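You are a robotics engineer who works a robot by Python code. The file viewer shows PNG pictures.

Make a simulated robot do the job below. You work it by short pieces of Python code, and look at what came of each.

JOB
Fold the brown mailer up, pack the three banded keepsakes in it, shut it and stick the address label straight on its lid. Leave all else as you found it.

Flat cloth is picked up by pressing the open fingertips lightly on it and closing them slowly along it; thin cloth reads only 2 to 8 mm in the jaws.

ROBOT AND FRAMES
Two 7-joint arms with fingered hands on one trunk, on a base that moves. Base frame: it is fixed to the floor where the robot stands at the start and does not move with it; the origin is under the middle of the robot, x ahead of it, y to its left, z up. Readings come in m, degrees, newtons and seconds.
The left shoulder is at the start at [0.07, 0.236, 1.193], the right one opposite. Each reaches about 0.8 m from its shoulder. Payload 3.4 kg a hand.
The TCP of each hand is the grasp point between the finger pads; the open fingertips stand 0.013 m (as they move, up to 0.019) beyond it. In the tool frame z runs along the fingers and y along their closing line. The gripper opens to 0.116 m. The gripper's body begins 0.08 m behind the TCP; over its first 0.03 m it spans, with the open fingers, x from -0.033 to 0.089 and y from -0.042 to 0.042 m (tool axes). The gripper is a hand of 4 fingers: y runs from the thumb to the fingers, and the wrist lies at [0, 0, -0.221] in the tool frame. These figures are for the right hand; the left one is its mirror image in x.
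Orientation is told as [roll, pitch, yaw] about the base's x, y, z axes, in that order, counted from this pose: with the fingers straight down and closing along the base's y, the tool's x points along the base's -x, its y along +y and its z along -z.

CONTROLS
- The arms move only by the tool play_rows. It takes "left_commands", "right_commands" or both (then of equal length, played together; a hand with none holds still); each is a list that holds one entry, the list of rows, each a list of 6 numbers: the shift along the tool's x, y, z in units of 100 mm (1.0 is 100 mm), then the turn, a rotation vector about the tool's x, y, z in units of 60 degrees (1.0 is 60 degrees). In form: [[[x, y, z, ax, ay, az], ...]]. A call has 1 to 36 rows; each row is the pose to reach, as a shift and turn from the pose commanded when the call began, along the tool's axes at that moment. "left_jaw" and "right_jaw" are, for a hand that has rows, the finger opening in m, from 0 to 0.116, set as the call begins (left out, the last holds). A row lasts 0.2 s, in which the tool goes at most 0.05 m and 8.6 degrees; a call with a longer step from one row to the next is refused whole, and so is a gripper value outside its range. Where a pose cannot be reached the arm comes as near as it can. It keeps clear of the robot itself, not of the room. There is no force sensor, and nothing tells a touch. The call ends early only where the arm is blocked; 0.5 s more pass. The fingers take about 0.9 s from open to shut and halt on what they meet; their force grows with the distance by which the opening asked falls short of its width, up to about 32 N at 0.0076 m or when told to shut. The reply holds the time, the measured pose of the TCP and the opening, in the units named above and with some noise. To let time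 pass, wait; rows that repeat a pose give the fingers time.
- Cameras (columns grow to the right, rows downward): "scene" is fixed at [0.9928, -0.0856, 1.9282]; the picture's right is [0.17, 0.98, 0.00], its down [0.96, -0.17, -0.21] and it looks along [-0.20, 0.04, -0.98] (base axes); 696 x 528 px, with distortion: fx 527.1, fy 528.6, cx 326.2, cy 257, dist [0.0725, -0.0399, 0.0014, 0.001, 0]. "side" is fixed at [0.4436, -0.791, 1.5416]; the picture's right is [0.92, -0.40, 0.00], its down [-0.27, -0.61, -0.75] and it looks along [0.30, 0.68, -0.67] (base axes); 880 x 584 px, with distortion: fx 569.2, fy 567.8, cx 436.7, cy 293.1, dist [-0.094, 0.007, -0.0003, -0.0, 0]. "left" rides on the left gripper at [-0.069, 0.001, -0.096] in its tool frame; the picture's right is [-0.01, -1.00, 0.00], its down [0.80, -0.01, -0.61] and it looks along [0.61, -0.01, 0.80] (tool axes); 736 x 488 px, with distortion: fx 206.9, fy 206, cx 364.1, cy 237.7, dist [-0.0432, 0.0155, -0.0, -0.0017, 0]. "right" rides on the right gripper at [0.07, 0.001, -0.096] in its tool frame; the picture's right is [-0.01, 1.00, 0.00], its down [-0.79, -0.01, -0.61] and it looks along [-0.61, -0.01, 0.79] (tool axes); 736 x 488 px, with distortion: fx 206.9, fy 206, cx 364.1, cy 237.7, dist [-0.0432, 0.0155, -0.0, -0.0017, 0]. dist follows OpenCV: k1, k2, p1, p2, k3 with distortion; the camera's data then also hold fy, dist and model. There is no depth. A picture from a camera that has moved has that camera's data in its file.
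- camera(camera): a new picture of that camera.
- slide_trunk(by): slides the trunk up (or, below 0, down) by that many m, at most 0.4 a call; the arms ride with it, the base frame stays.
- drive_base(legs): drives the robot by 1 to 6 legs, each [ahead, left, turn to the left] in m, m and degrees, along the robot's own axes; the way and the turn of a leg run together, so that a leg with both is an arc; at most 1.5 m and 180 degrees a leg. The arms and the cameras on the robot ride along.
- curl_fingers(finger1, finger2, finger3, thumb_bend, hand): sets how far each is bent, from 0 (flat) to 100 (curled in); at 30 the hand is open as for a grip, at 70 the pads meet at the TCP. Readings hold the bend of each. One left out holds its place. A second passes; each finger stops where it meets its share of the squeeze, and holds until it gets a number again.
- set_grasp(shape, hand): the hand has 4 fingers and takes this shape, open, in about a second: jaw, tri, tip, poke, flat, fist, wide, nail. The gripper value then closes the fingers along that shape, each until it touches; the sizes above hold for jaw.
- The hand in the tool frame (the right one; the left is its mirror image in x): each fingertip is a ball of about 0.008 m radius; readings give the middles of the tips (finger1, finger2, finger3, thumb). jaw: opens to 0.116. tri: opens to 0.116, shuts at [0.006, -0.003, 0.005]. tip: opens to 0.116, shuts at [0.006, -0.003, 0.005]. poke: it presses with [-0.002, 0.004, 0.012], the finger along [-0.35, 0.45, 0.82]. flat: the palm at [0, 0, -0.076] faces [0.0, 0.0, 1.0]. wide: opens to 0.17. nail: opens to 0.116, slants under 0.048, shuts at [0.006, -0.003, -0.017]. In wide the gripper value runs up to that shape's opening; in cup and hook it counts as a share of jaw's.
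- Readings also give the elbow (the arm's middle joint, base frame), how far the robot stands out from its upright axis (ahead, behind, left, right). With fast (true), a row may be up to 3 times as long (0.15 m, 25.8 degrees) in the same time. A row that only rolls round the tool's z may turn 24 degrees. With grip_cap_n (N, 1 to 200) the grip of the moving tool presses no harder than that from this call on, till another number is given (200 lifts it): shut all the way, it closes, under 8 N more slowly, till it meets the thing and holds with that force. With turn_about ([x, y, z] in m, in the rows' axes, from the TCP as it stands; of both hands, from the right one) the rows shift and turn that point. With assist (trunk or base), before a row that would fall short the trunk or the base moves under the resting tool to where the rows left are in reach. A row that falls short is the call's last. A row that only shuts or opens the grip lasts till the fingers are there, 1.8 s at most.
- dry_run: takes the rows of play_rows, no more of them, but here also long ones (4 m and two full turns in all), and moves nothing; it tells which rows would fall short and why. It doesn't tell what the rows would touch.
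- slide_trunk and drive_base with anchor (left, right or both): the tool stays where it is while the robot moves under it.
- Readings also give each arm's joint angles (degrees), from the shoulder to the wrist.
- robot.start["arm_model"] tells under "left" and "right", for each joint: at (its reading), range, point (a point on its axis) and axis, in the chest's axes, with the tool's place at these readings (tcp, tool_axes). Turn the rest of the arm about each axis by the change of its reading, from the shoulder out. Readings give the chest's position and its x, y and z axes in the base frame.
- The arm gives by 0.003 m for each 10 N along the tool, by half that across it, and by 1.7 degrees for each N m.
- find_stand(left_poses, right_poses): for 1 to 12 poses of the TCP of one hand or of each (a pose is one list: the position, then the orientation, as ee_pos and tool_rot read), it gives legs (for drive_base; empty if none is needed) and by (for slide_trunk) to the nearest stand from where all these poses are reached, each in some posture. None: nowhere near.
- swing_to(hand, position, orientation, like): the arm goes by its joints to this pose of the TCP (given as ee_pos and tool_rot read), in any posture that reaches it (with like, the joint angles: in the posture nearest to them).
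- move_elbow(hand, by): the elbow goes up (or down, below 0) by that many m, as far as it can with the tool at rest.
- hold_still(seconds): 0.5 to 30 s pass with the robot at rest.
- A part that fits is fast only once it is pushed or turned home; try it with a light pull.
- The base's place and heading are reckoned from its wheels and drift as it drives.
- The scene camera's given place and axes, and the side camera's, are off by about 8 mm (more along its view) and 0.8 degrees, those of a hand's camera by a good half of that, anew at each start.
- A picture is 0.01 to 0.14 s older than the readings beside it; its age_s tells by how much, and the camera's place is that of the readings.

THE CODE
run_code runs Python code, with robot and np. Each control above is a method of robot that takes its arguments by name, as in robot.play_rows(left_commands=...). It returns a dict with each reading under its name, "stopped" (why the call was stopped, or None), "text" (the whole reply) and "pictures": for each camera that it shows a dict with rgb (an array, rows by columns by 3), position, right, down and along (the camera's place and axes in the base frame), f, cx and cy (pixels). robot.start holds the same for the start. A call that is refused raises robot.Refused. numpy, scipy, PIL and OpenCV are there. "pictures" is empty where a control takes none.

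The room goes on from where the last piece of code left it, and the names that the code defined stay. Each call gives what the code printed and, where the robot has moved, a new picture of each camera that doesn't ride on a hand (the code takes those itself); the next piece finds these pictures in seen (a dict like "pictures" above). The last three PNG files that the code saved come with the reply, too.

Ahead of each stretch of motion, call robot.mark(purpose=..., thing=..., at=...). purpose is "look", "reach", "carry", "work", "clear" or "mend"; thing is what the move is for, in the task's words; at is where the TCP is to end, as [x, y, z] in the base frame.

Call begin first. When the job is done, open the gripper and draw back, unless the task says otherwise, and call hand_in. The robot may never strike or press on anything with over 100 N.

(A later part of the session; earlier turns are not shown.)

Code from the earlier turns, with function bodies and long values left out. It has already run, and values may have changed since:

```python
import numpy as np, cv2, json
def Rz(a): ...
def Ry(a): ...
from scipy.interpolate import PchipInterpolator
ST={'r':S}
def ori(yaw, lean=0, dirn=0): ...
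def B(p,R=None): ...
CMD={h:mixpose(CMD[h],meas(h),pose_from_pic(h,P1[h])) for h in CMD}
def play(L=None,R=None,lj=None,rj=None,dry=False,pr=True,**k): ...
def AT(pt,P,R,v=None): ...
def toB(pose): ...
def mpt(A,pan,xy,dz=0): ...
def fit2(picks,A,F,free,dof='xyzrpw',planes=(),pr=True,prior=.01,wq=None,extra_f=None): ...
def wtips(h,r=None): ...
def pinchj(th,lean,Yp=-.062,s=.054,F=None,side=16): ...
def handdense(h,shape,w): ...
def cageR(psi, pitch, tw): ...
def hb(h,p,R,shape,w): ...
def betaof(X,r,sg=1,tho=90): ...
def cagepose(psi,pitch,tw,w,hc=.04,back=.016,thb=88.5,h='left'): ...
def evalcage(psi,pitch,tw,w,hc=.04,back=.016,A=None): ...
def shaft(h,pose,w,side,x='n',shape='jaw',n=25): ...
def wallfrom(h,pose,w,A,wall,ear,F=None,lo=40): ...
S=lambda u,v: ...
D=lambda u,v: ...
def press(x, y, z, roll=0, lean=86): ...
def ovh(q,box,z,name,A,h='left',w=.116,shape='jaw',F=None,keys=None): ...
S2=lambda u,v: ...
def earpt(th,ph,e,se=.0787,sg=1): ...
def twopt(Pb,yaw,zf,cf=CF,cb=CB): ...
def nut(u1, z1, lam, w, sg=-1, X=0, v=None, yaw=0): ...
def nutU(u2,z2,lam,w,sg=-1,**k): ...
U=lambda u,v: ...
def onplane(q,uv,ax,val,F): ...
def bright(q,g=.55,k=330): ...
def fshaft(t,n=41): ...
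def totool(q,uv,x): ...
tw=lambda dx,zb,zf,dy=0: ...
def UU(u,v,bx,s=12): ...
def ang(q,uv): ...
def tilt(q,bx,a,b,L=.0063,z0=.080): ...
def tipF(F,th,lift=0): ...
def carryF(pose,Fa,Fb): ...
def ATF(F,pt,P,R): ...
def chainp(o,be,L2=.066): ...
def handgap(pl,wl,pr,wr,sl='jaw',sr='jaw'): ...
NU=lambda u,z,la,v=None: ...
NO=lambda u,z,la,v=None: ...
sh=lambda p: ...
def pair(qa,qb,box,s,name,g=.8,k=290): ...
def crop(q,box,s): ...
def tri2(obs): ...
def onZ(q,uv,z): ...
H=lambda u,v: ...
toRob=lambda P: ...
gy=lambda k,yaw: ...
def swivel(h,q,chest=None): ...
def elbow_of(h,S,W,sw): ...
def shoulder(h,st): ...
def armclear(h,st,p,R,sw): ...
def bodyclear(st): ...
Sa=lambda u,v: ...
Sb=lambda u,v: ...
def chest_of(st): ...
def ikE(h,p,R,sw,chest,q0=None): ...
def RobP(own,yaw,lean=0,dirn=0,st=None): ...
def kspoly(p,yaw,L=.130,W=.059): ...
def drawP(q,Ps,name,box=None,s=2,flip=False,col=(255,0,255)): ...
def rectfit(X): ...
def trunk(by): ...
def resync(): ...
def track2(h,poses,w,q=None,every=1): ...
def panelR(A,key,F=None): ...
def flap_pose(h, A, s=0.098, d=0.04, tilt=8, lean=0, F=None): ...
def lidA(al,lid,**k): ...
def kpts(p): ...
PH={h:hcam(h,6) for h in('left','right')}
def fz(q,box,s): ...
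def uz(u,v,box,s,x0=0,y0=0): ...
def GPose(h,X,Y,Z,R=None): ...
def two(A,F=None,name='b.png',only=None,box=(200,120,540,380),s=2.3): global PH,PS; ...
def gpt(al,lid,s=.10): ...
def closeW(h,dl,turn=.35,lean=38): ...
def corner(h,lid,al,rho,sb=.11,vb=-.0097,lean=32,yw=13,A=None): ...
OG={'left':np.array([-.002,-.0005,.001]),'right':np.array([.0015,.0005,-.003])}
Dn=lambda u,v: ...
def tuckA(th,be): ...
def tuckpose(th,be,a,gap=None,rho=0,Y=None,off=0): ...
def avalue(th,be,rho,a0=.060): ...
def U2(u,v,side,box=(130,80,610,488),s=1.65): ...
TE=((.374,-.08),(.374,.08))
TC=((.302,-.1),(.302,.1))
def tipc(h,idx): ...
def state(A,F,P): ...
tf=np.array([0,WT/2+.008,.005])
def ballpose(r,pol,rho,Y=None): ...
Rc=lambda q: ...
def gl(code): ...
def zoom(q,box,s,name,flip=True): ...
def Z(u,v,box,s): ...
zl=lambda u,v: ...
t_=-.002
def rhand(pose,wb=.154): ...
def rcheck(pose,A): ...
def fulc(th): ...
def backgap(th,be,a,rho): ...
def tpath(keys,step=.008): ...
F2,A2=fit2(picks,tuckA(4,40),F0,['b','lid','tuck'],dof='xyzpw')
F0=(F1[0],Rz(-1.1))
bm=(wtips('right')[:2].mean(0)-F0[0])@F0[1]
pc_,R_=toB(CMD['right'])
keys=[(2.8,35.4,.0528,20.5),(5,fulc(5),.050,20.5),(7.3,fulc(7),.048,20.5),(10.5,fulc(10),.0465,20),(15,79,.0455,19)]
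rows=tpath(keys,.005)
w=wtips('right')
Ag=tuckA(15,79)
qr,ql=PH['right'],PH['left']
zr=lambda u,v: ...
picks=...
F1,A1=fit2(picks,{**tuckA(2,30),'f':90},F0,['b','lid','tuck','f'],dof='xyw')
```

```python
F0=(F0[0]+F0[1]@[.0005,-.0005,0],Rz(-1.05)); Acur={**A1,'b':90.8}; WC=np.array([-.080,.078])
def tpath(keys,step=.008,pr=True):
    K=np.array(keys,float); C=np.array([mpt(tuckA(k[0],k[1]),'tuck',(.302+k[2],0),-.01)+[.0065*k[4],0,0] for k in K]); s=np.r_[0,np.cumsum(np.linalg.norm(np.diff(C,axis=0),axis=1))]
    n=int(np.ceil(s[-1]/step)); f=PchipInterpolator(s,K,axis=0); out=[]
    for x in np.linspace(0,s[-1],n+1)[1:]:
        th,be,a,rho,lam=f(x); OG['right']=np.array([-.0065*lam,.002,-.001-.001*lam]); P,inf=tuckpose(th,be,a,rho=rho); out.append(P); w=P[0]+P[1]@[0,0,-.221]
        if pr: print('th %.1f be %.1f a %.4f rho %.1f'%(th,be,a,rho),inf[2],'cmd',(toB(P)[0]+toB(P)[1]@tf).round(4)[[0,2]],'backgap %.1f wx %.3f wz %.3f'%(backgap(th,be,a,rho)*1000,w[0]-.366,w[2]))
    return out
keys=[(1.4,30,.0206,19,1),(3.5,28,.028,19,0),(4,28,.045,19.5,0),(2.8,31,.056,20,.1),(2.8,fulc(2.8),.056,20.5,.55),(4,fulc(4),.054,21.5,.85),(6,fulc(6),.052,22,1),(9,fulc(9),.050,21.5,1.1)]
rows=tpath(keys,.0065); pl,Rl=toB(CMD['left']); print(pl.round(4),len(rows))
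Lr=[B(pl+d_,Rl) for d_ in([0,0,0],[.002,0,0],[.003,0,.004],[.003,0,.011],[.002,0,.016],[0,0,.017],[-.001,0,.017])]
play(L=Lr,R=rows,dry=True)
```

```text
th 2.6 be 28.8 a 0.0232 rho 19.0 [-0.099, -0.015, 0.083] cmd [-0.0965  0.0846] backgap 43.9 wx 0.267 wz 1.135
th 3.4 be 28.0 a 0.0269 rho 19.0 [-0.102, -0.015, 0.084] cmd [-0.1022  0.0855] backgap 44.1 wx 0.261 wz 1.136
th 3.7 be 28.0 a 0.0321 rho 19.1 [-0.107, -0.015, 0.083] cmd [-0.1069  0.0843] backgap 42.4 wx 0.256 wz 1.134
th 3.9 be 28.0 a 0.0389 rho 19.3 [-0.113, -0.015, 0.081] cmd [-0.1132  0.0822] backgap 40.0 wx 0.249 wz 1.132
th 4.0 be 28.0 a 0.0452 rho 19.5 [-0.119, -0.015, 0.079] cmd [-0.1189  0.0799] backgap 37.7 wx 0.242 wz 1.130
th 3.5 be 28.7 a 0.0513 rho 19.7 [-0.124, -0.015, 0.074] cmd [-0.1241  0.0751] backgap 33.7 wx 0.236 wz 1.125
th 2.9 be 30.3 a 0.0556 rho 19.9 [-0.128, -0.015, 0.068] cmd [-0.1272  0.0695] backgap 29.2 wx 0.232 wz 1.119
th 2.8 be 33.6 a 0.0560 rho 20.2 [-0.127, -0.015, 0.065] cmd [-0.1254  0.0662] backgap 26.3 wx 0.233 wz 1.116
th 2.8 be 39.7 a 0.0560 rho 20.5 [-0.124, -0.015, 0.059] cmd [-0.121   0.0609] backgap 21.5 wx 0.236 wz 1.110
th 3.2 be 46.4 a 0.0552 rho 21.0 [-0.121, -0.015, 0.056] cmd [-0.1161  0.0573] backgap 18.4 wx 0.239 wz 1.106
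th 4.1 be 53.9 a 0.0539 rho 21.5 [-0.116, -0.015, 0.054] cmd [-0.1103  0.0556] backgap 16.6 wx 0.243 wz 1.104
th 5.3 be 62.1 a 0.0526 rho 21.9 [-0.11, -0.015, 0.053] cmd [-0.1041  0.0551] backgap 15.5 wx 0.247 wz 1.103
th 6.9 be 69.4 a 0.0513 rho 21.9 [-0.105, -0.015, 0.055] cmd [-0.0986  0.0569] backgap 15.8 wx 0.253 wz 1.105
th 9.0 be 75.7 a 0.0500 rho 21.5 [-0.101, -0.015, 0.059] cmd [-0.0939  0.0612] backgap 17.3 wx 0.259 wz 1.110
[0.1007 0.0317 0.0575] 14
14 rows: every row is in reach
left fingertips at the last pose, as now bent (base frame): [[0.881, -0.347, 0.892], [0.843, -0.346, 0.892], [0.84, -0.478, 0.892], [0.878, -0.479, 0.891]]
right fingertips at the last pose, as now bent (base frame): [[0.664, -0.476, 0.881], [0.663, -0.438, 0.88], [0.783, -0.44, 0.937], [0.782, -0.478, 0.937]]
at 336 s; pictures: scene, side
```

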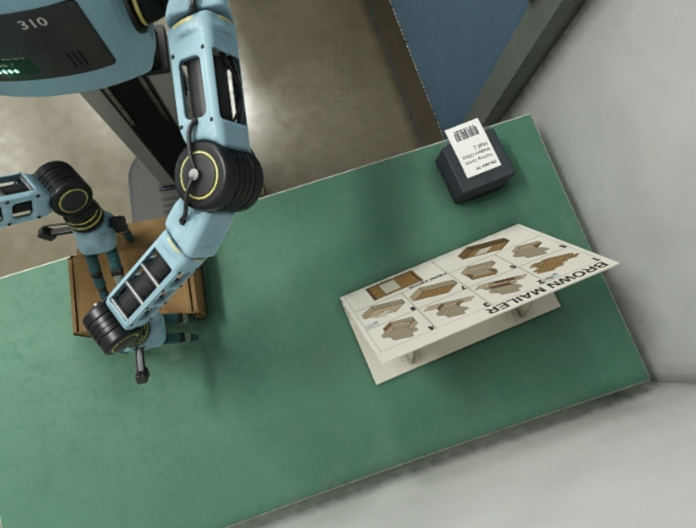

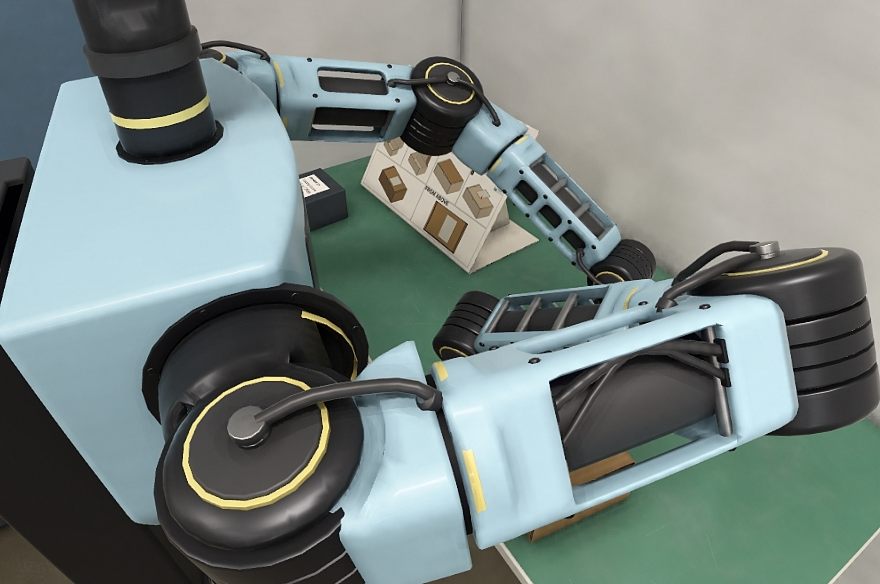

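```python
keys=[(1.4,30,.0206,19,1),(3.5,28,.028,18.5,0),(4,28,.045,17.5,0),(2.8,31,.057,17.3,.1),(2.8,fulc(2.8),.057,17.5,.55),(4,fulc(4),.055,18,.85),(6,fulc(6),.053,18.5,1),(9,fulc(9),.051,18.5,1.1)]
rows=tpath(keys,.0065,pr=False); print(backgap(5,60,.054,18.3))
robot.mark(purpose='work',thing="brown mailer's tuck flap",at=rows[-1][0].round(3).tolist())
play(L=Lr,R=rows)
w=wtips('right'); print(((w-F0[0])@F0[1]).round(4),ST['r']['right_fingertips'],ST['r']['right_bend'])
Ag=tuckA(9,75.7); two(Ag,box=(130,80,610,488),s=1.65,only=['lid','tuck','b','f']); print(state(Ag,F0,w[:2].mean(0)))
zoom(PH['right'],(230,130,630,488),3.2,'a.png')
```

```text
0.00791482127395783
left B [0.0999 0.0332 0.0754] err mm [0.2 1.5 0.9] rot [0.3 0.3 0.5] open 0.1148 q [  84.    6. -119.   68.  -84.   61.  -28.]
right B [-0.0579 -0.0159  0.0764] err mm [-2.8  1.1 -2.2] rot [-0.1  0.9  0. ] open 0.1171 q [  94.    7. -132.  118. -127.   61.  125.]
t 339.4 stopped None
[[-0.102  -0.0354  0.0579]
 [-0.103   0.0026  0.0566]
 [ 0.02    0.0034  0.107 ]
 [ 0.0204 -0.036   0.1067]] [[0.0194, 0.0477, 0.0043], [-0.0186, 0.0489, 0.0052], [-0.0192, -0.0835, -0.0057], [0.0202, -0.0838, -0.0052]] [43.0, 42.0, 11.0, 5.0]
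theta 9.0 beta 75.7 a 0.0522 off -0.0107
at 339 s; pictures: scene, side, b.png, c.png, a.png
```

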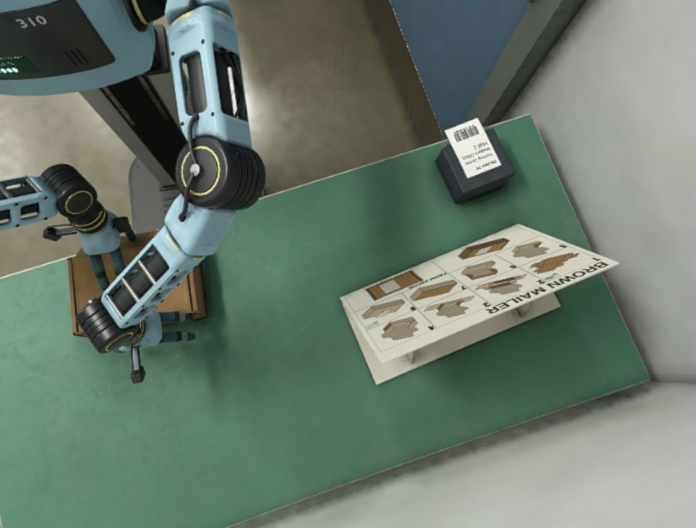

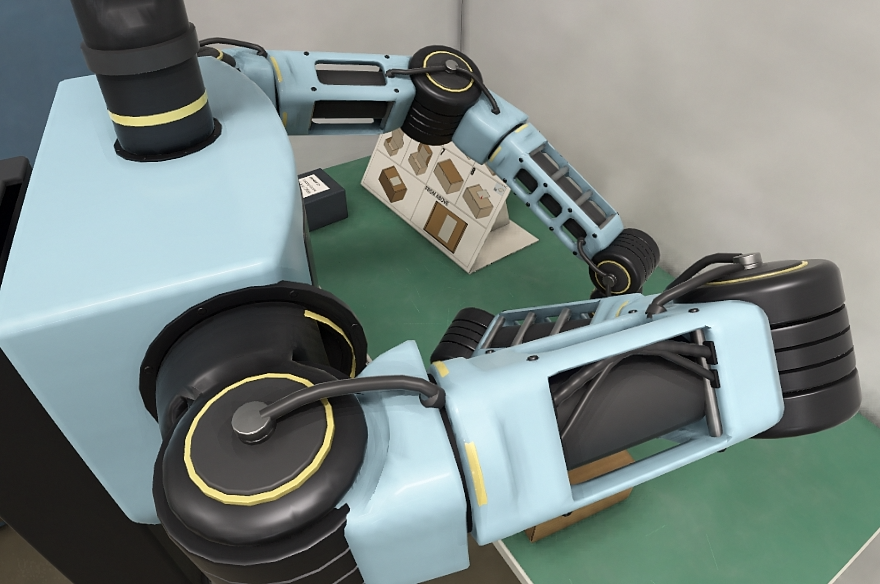

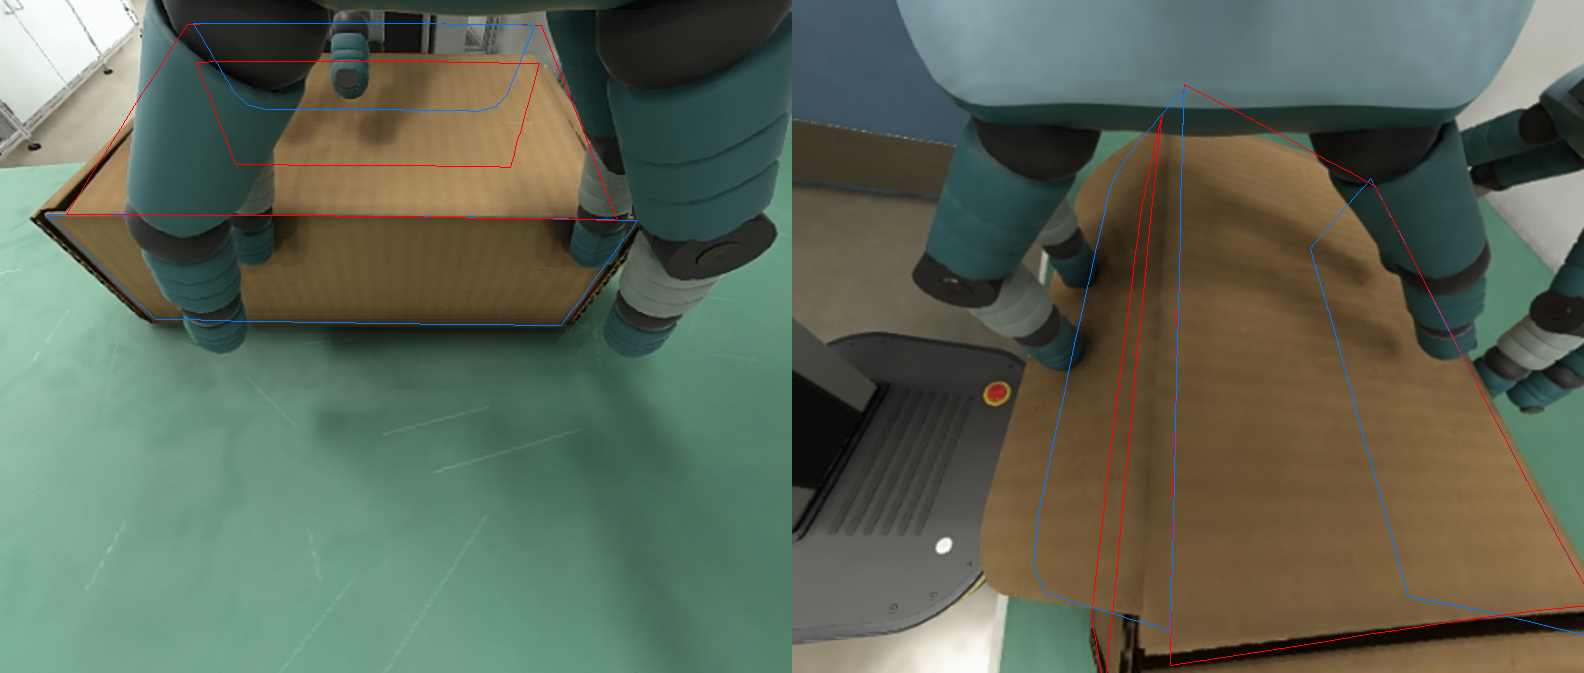

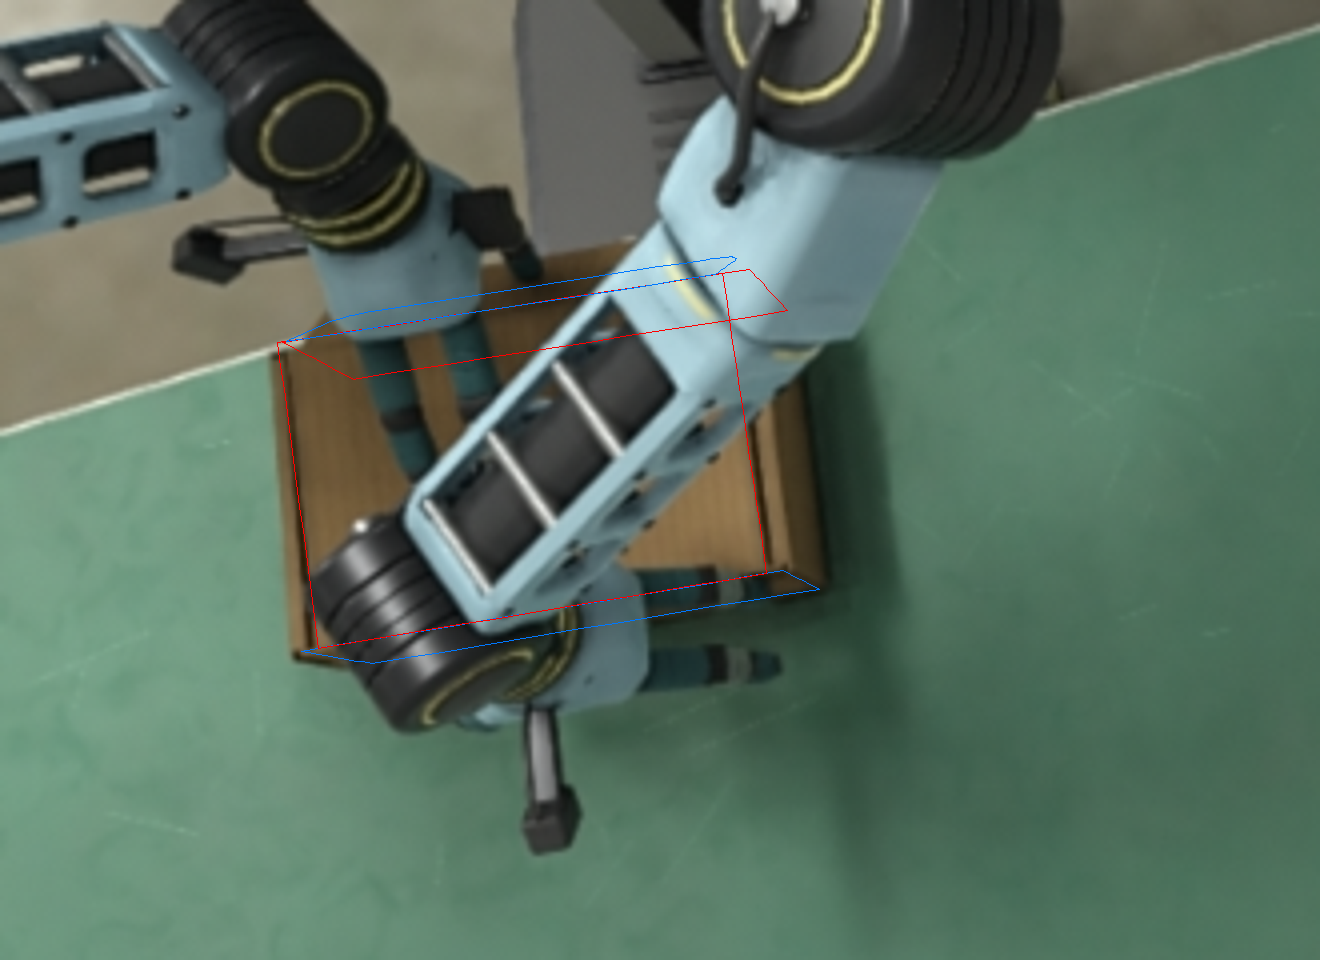

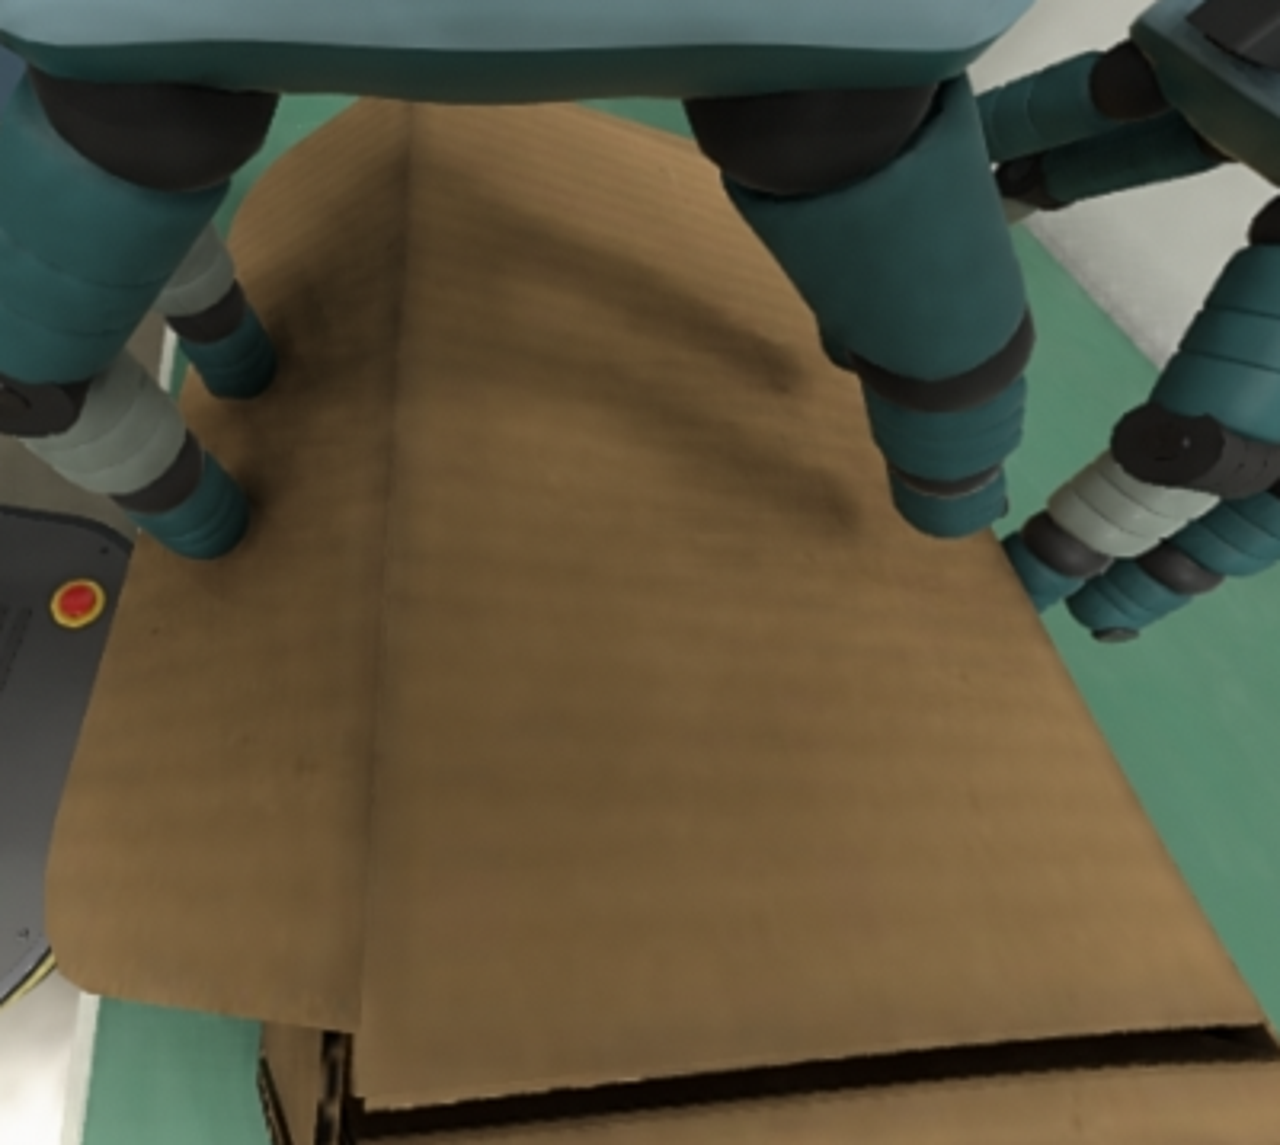

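```python
qr,ql=PH['right'],PH['left']; FT=((-.1535,-.115),(-.1535,.115)); LR_=((.1535,-.107),(.302,-.107)); LL_=((.1535,.107),(.302,.107)); TR_=((.302,-.103),(.356,-.103)); TL_=((.302,.103),(.356,.103))
picks=[(qr,zr(366,1112),'lid',(.302,-.107),t_),(qr,zr(1265,1022),'lid',(.1535,-.107),t_),(qr,zr(620,118),'lid',LL_,t_),
 (qr,zr(122,590),'tuck',TE,t_),(qr,zr(66,795),'tuck',TE,t_),(qr,zr(182,395),'tuck',TE,t_),(qr,zr(405,200),'tuck',TC,t_),
 (qr,zr(140,1003),'tuck',TR_,t_),(qr,zr(320,124),'tuck',TL_,t_),
 (qr,zr(332,1090),'f',FT,0),
 (ql,U2(152,322,'left'),'b',(.0757,-.115),t_),(ql,U2(566,329,'left'),'b',(.0757,.115),t_),(ql,U2(440,54,'left'),'lid',TC,t_)]
F1,A1=fit2(picks,{**tuckA(3,58),'f':90},F0,['b','lid','tuck','f'],dof='xyw'); print((F1[0]-F0[0])@F0[1]); print(state(A1,F1,wtips('right')[:2].mean(0)))
print('front top',mpt(A1,'f',(-.1535,0)).round(4),'crease',mpt(A1,'lid',(.302,0)).round(4)); print(((wtips('left')-F1[0])@F1[1]).round(4),ST['r']['left_fingertips'])
zoom(qr,(290,400,420,488),9,'a.png')
```

```text
pose [ 0.7626 -0.4441  0.8225] [ 0.    0.   -0.86] {'b': 91.0, 'lid': 86.0, 'tuck': 56.3, 'f': 90.0} res [1.  0.5 1.1 0.5 0.2 0.2 0.2 1.5 0.2 0.  0.8 3.4 2.6] []
[ 0.0004 -0.0011  0.    ]
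theta 3.0 beta 56.3 a 0.0400 off -0.0064
front top [-0.0757  0.      0.0778] crease [-0.0739  0.      0.0855]
[[ 0.1189  0.1001  0.0707]
 [ 0.0805  0.0997  0.0715]
 [ 0.0805 -0.0322  0.0705]
 [ 0.1189 -0.0317  0.0706]] [[-0.0194, 0.0661, 0.0049], [0.019, 0.0658, 0.0043], [0.0193, -0.0661, 0.0047], [-0.0191, -0.0657, 0.0044]]
at 339 s; pictures: a.png
```

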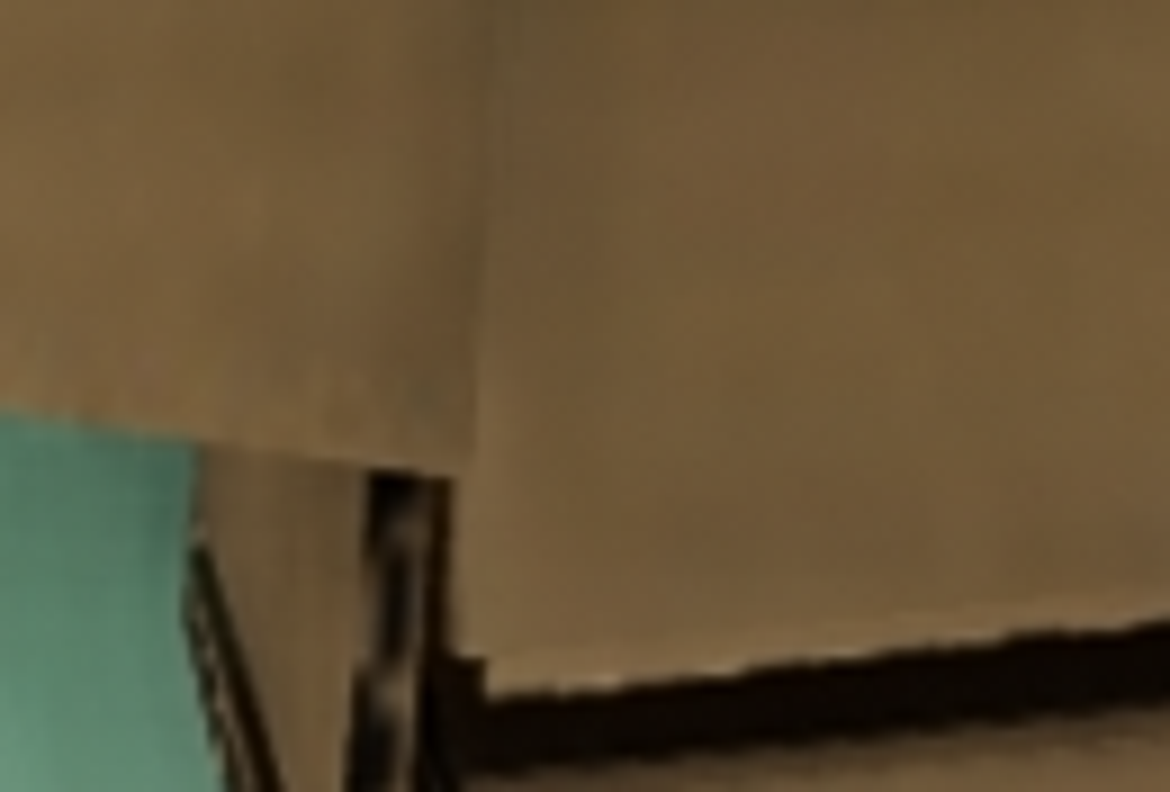

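```python
F0=(F1[0],Rz(-.95)); Acur={**A1}; WC=np.array([-.077,.0785]); OFFB=-.0035
bm=(wtips('right')[:2].mean(0)-F0[0])@F0[1]; pc_,R_=toB(CMD['right']); bc=pc_+R_@tf; DEF=bm-bc; print('ball',bm.round(4),'cmd',bc.round(4),DEF.round(4))
def tpath(keys,step=.008,pr=True):
    K=np.array(keys,float); C=np.array([mpt(tuckA(k[0],k[1]),'tuck',(.302+k[2],0),-.0065)+[.009*k[4],0,0] for k in K]); s=np.r_[0,np.cumsum(np.linalg.norm(np.diff(C,axis=0),axis=1))]
    n=int(np.ceil(s[-1]/step)); f=PchipInterpolator(s,K,axis=0); out=[]
    for x in np.linspace(0,s[-1],n+1)[1:]:
        th,be,a,rho,lam=f(x); OG['right']=np.array([DEF[0]*lam,DEF[1],DEF[2]]); P,inf=tuckpose(th,be,a,rho=rho,off=OFFB,Y=bm[1]); out.append(P); w=P[0]+P[1]@[0,0,-.221]
        if pr: print('th %.1f be %.1f a %.4f rho %.1f'%(th,be,a,rho),inf[2],'cmd',(toB(P)[0]+toB(P)[1]@tf).round(4)[[0,2]],'edge',mpt(tuckA(th,be),'tuck',(.374,0))[[0,2]].round(4),rcheck(P,tuckA(th,be))[0])
    return out
print([(th,round(fulc(th),1)) for th in(3,4,6,8,12,16,20,24,28)])
keys=[(3,56.3,.040,18.5,1),(4.5,68,.040,18.5,1.03),(7,77.5,.040,18.5,1.06),(12,84,.0395,18.5,1.08),(19,89,.039,18.5,1.1)]
rows=tpath(keys,.005)
```

```text
ball [-0.1029 -0.0151  0.0573] cmd [-0.0947 -0.0158  0.0602] [-0.0082  0.0006 -0.003 ]
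[(3, np.float64(54.6)), (4, np.float64(64.1)), (6, np.float64(74.3)), (8, np.float64(80.0)), (12, np.float64(86.7)), (16, np.float64(91.0)), (20, np.float64(94.4)), (24, np.float64(97.3)), (28, np.float64(100.0))]
th 4.2 be 66.1 a 0.0400 rho 18.5 [-0.098, -0.015, 0.056] cmd [-0.0898  0.0593] edge [-0.1076  0.0251] hands 34 tip-c/mid-n
th 6.0 be 74.6 a 0.0400 rho 18.5 [-0.094, -0.015, 0.058] cmd [-0.0853  0.0614] edge [-0.0996  0.0262] hands 30 tip-c/mid-n
th 8.0 be 79.3 a 0.0400 rho 18.5 [-0.092, -0.015, 0.063] cmd [-0.0829  0.0655] edge [-0.0958  0.0301] hands 27 tip-c/mid-n
th 9.8 be 81.8 a 0.0398 rho 18.5 [-0.09, -0.015, 0.067] cmd [-0.0816  0.0703] edge [-0.0942  0.0347] hands 26 tip-c/mid-n
th 11.7 be 83.7 a 0.0395 rho 18.5 [-0.089, -0.015, 0.072] cmd [-0.0805  0.0753] edge [-0.0933  0.0394] hands 24 tip-n/prox-n
th 13.5 be 85.4 a 0.0394 rho 18.5 [-0.088, -0.015, 0.077] cmd [-0.0795  0.0801] edge [-0.0924  0.0441] hands 23 tip-n/prox-n
th 15.4 be 86.9 a 0.0392 rho 18.5 [-0.087, -0.015, 0.082] cmd [-0.0784  0.085 ] edge [-0.0916  0.0489] hands 20 tip-n/prox-n
th 17.2 be 88.1 a 0.0391 rho 18.5 [-0.086, -0.015, 0.087] cmd [-0.0774  0.0898] edge [-0.091   0.0536] hands 19 tip-n/prox-n
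th 19.0 be 89.0 a 0.0390 rho 18.5 [-0.085, -0.015, 0.092] cmd [-0.0764  0.0947] edge [-0.0907  0.0585] hands 17 tip-n/prox-n
at 339 s; pictures: none, as the robot has not moved
```

```python
robot.mark(purpose='work',thing="brown mailer's tuck flap",at=rows[-1][0].round(3).tolist())
play(R=rows)
w=wtips('right'); print(((w-F0[0])@F0[1]).round(4),ST['r']['right_fingertips'],ST['r']['right_bend'])
Ag=tuckA(19,89); two(Ag,box=(130,80,610,488),s=1.65,only=['lid','tuck','b','f']); print(state(Ag,F0,w[:2].mean(0)))
zoom(PH['right'],(230,130,630,488),3.2,'a.png')
```

```text
left B [0.0995 0.0335 0.0756] err mm [0.1 0.9 1.1] rot [0.2 0.2 0. ] open 0.1152 q [  84.    6. -119.   68.  -84.   61.  -28.]
right B [-0.0378 -0.0144  0.1112] err mm [-0.5  1.4 -1.9] rot [-0.2  0.5 -0.1] open 0.1129 q [  99.   10. -129.  119. -121.   61.  120.]
t 341.8 stopped None
[[-0.0785 -0.0326  0.0942]
 [-0.0754  0.0046  0.094 ]
 [ 0.0399  0.0048  0.1424]
 [ 0.0403 -0.0346  0.1421]] [[0.0182, 0.044, 0.0036], [-0.019, 0.0411, 0.0047], [-0.0192, -0.0835, -0.0057], [0.0202, -0.0838, -0.0052]] [45.0, 47.0, 11.0, 5.0]
theta 19.0 beta 89.0 a 0.0338 off 0.0007
at 342 s; pictures: scene, side, b.png, c.png, a.png
```

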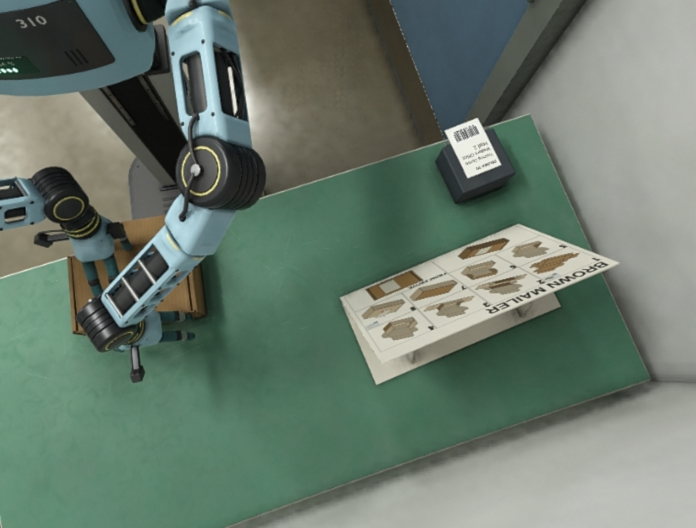

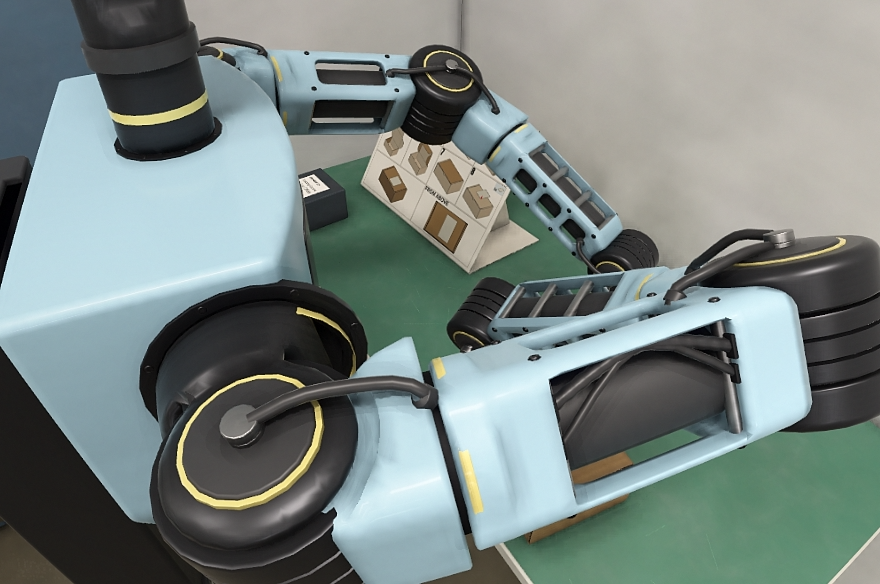

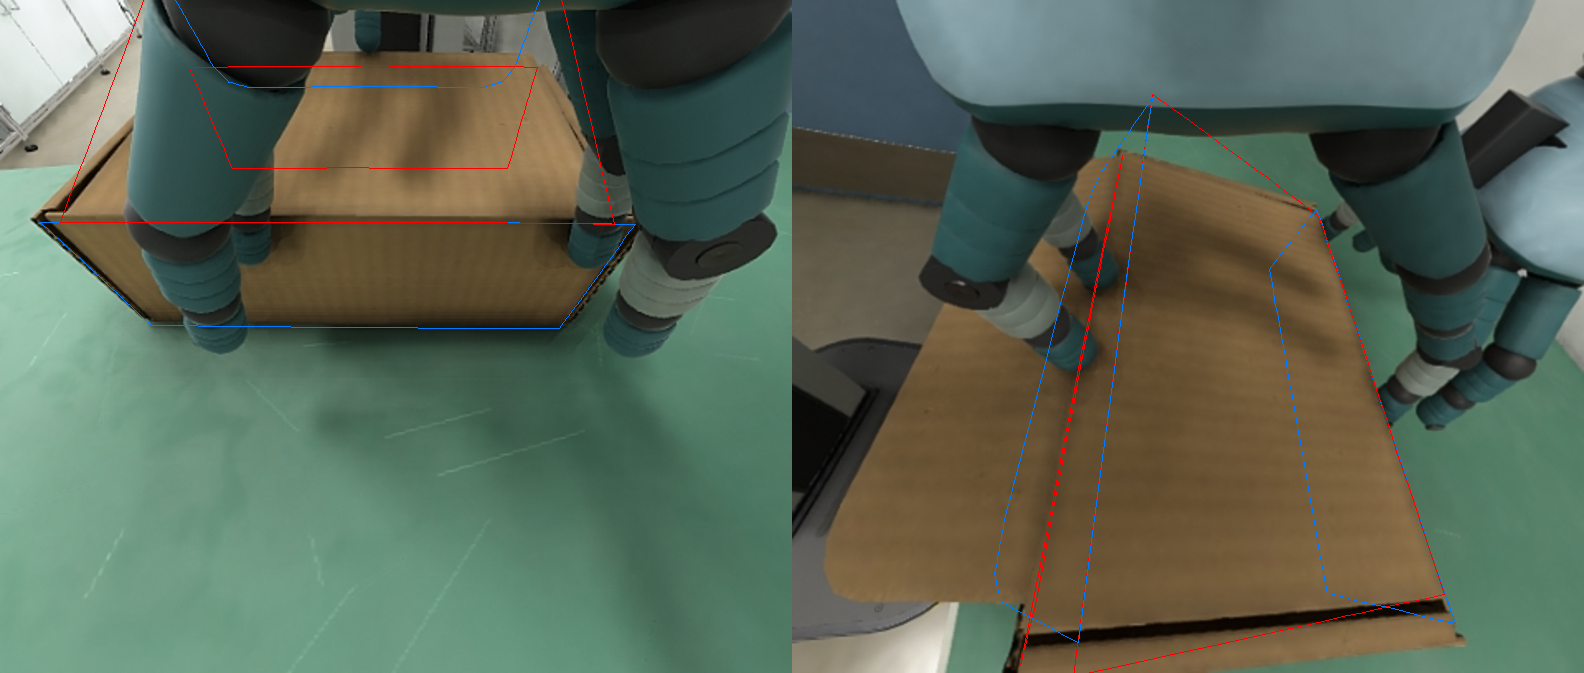

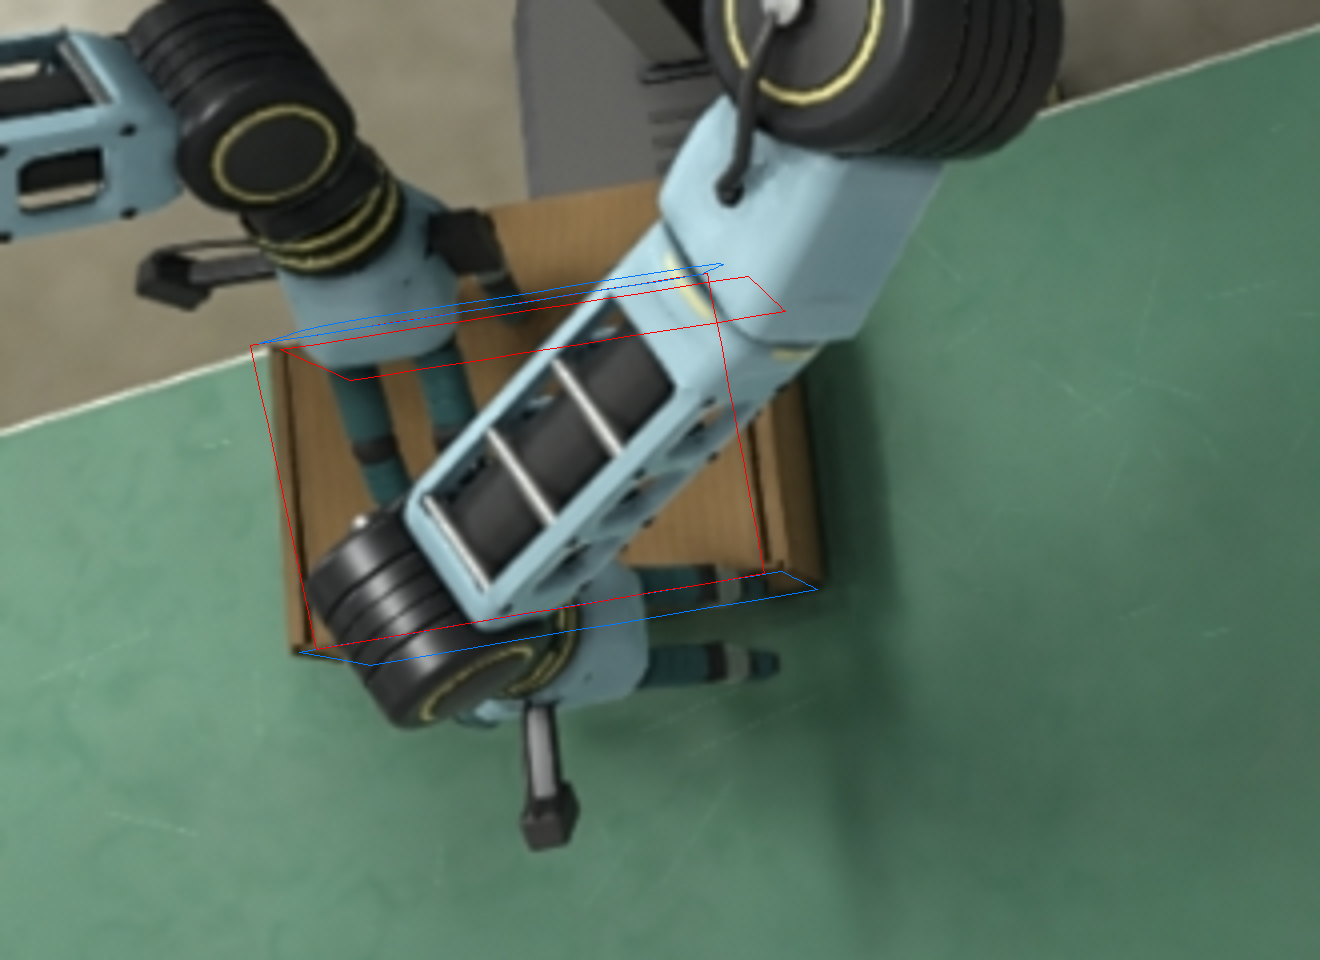

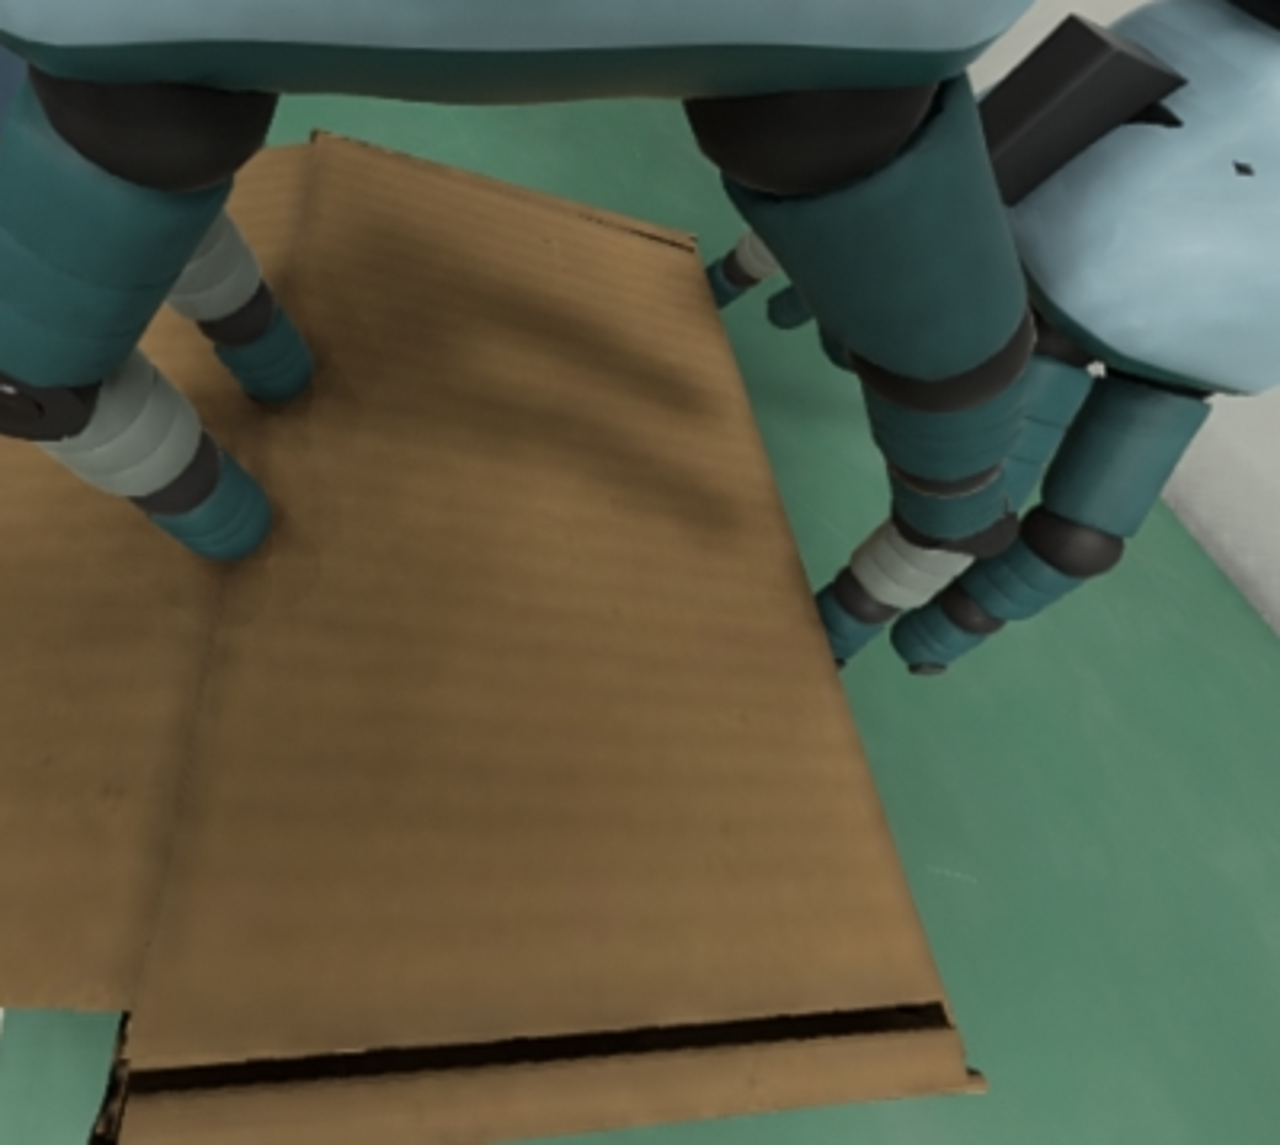

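```python
qr,ql=PH['right'],PH['left']
picks=[(qr,zr(131,1072),'lid',(.302,-.107),t_),(qr,zr(943,1002),'lid',(.1535,-.107),t_),(qr,zr(695,250),'lid',(.1535,.107),t_),
 (qr,U2(930,332,'right'),'tuck',TE,t_),(qr,U2(845,490,'right'),'tuck',TE,t_),(qr,zr(308,200),'tuck',TC,t_),(qr,zr(195,730),'tuck',TC,t_),
 (qr,zr(40,1007),'tuck',TR_,t_),(qr,U2(870,599,'right'),'tuck',TR_,t_),(qr,zr(285,147),'tuck',TL_,t_),
 (ql,U2(149,320,'left'),'b',(.0757,-.115),t_),(ql,U2(562,327,'left'),'b',(.0757,.115),t_),(ql,U2(440,52,'left'),'lid',TC,t_),(ql,U2(68,210,'left'),'lid',(.1535,-.107),t_)]
F1,A1=fit2(picks,{**tuckA(2.5,22),'f':88},F0,['b','lid','tuck'],dof='xyw'); print((F1[0]-F0[0])@F0[1]); print(state(A1,F1,wtips('right')[:2].mean(0)))
print('crease',mpt(A1,'lid',(.302,0)).round(4),'edge',mpt(A1,'tuck',(.374,0)).round(4)); print(((wtips('left')-F1[0])@F1[1]).round(4)); print(((wtips('right')-F1[0])@F1[1]).round(4))
```

```text
pose [ 0.7593 -0.4444  0.8225] [ 0.    0.   -1.23] {'b': 90.1, 'lid': 87.5, 'tuck': 28.3} res [4.6 1.3 2.7 0.5 0.6 1.2 1.4 0.8 0.8 0.6 2.2 2.6 0.  6.2] []
[-0.0034 -0.0003  0.    ]
theta 2.3 beta 28.3 a -0.0039 off -0.0095
crease [-0.0729  0.      0.0838] edge [-0.1376  0.      0.0523]
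[[ 0.1221  0.1004  0.0709]
 [ 0.084   0.0989  0.071 ]
 [ 0.0843 -0.0326  0.0707]
 [ 0.1219 -0.0314  0.0709]]
[[-0.075  -0.0327  0.0942]
 [-0.0721  0.0045  0.094 ]
 [ 0.0432  0.0054  0.1424]
 [ 0.0438 -0.034   0.1421]]
at 342 s; pictures: none, as the robot has not moved
```

```python
F0=(F1[0]+F1[1]@[.0005,0,0],Rz(-1.15)); Acur={**A1,'f':87}
def bp(X,z,rho,Y=-.0158): return AT(tf,np.array([X,Y,z]),Ry(-rho)@ori(90))
pc_,R_=toB(CMD['right']); print((pc_+R_@tf).round(4))
rows=[bp(-.082,.0975,18),bp(-.095,.098,17),bp(-.110,.0965,16),bp(-.122,.0945,15),bp(-.128,.093,14.5)]
robot.mark(purpose='mend',thing="brown mailer's tuck flap",at=rows[-1][0].round(3).tolist())
play(R=rows)
w=wtips('right'); print(((w-F0[0])@F0[1]).round(4),ST['r']['right_fingertips'],ST['r']['right_bend'])
Ag=Acur; two(Ag,box=(130,80,610,488),s=1.65,only=['lid','tuck','b','f']); print(state(Ag,F0,w[:2].mean(0)))
zoom(PH['right'],(230,130,630,488),3.2,'a.png')
```

```text
[-0.0735 -0.0157  0.0947]
left B [0.1018 0.0341 0.0758] err mm [-0.4  0.8  1.3] rot [ 0.3  0.3 -0.2] open 0.1152 q [  84.    6. -119.   68.  -84.   61.  -28.]
right B [-0.0882 -0.0146  0.1067] err mm [-0.6  1.2 -1.9] rot [ 0.2 -0.   0.1] open 0.1128 q [  98.    8. -129.  125. -122.   63.  127.]
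t 343.4 stopped None
[[-0.1298 -0.0328  0.0921]
 [-0.1229  0.0036  0.0928]
 [-0.0088  0.0048  0.1332]
 [-0.0083 -0.0346  0.1326]] [[0.0182, 0.044, 0.0036], [-0.0182, 0.0371, 0.0048], [-0.0192, -0.0835, -0.0057], [0.0202, -0.0838, -0.0052]] [45.0, 50.0, 11.0, 5.0]
theta 2.3 beta 28.3 a 0.0443 off -0.0312
at 343 s; pictures: scene, side, b.png, c.png, a.png
```

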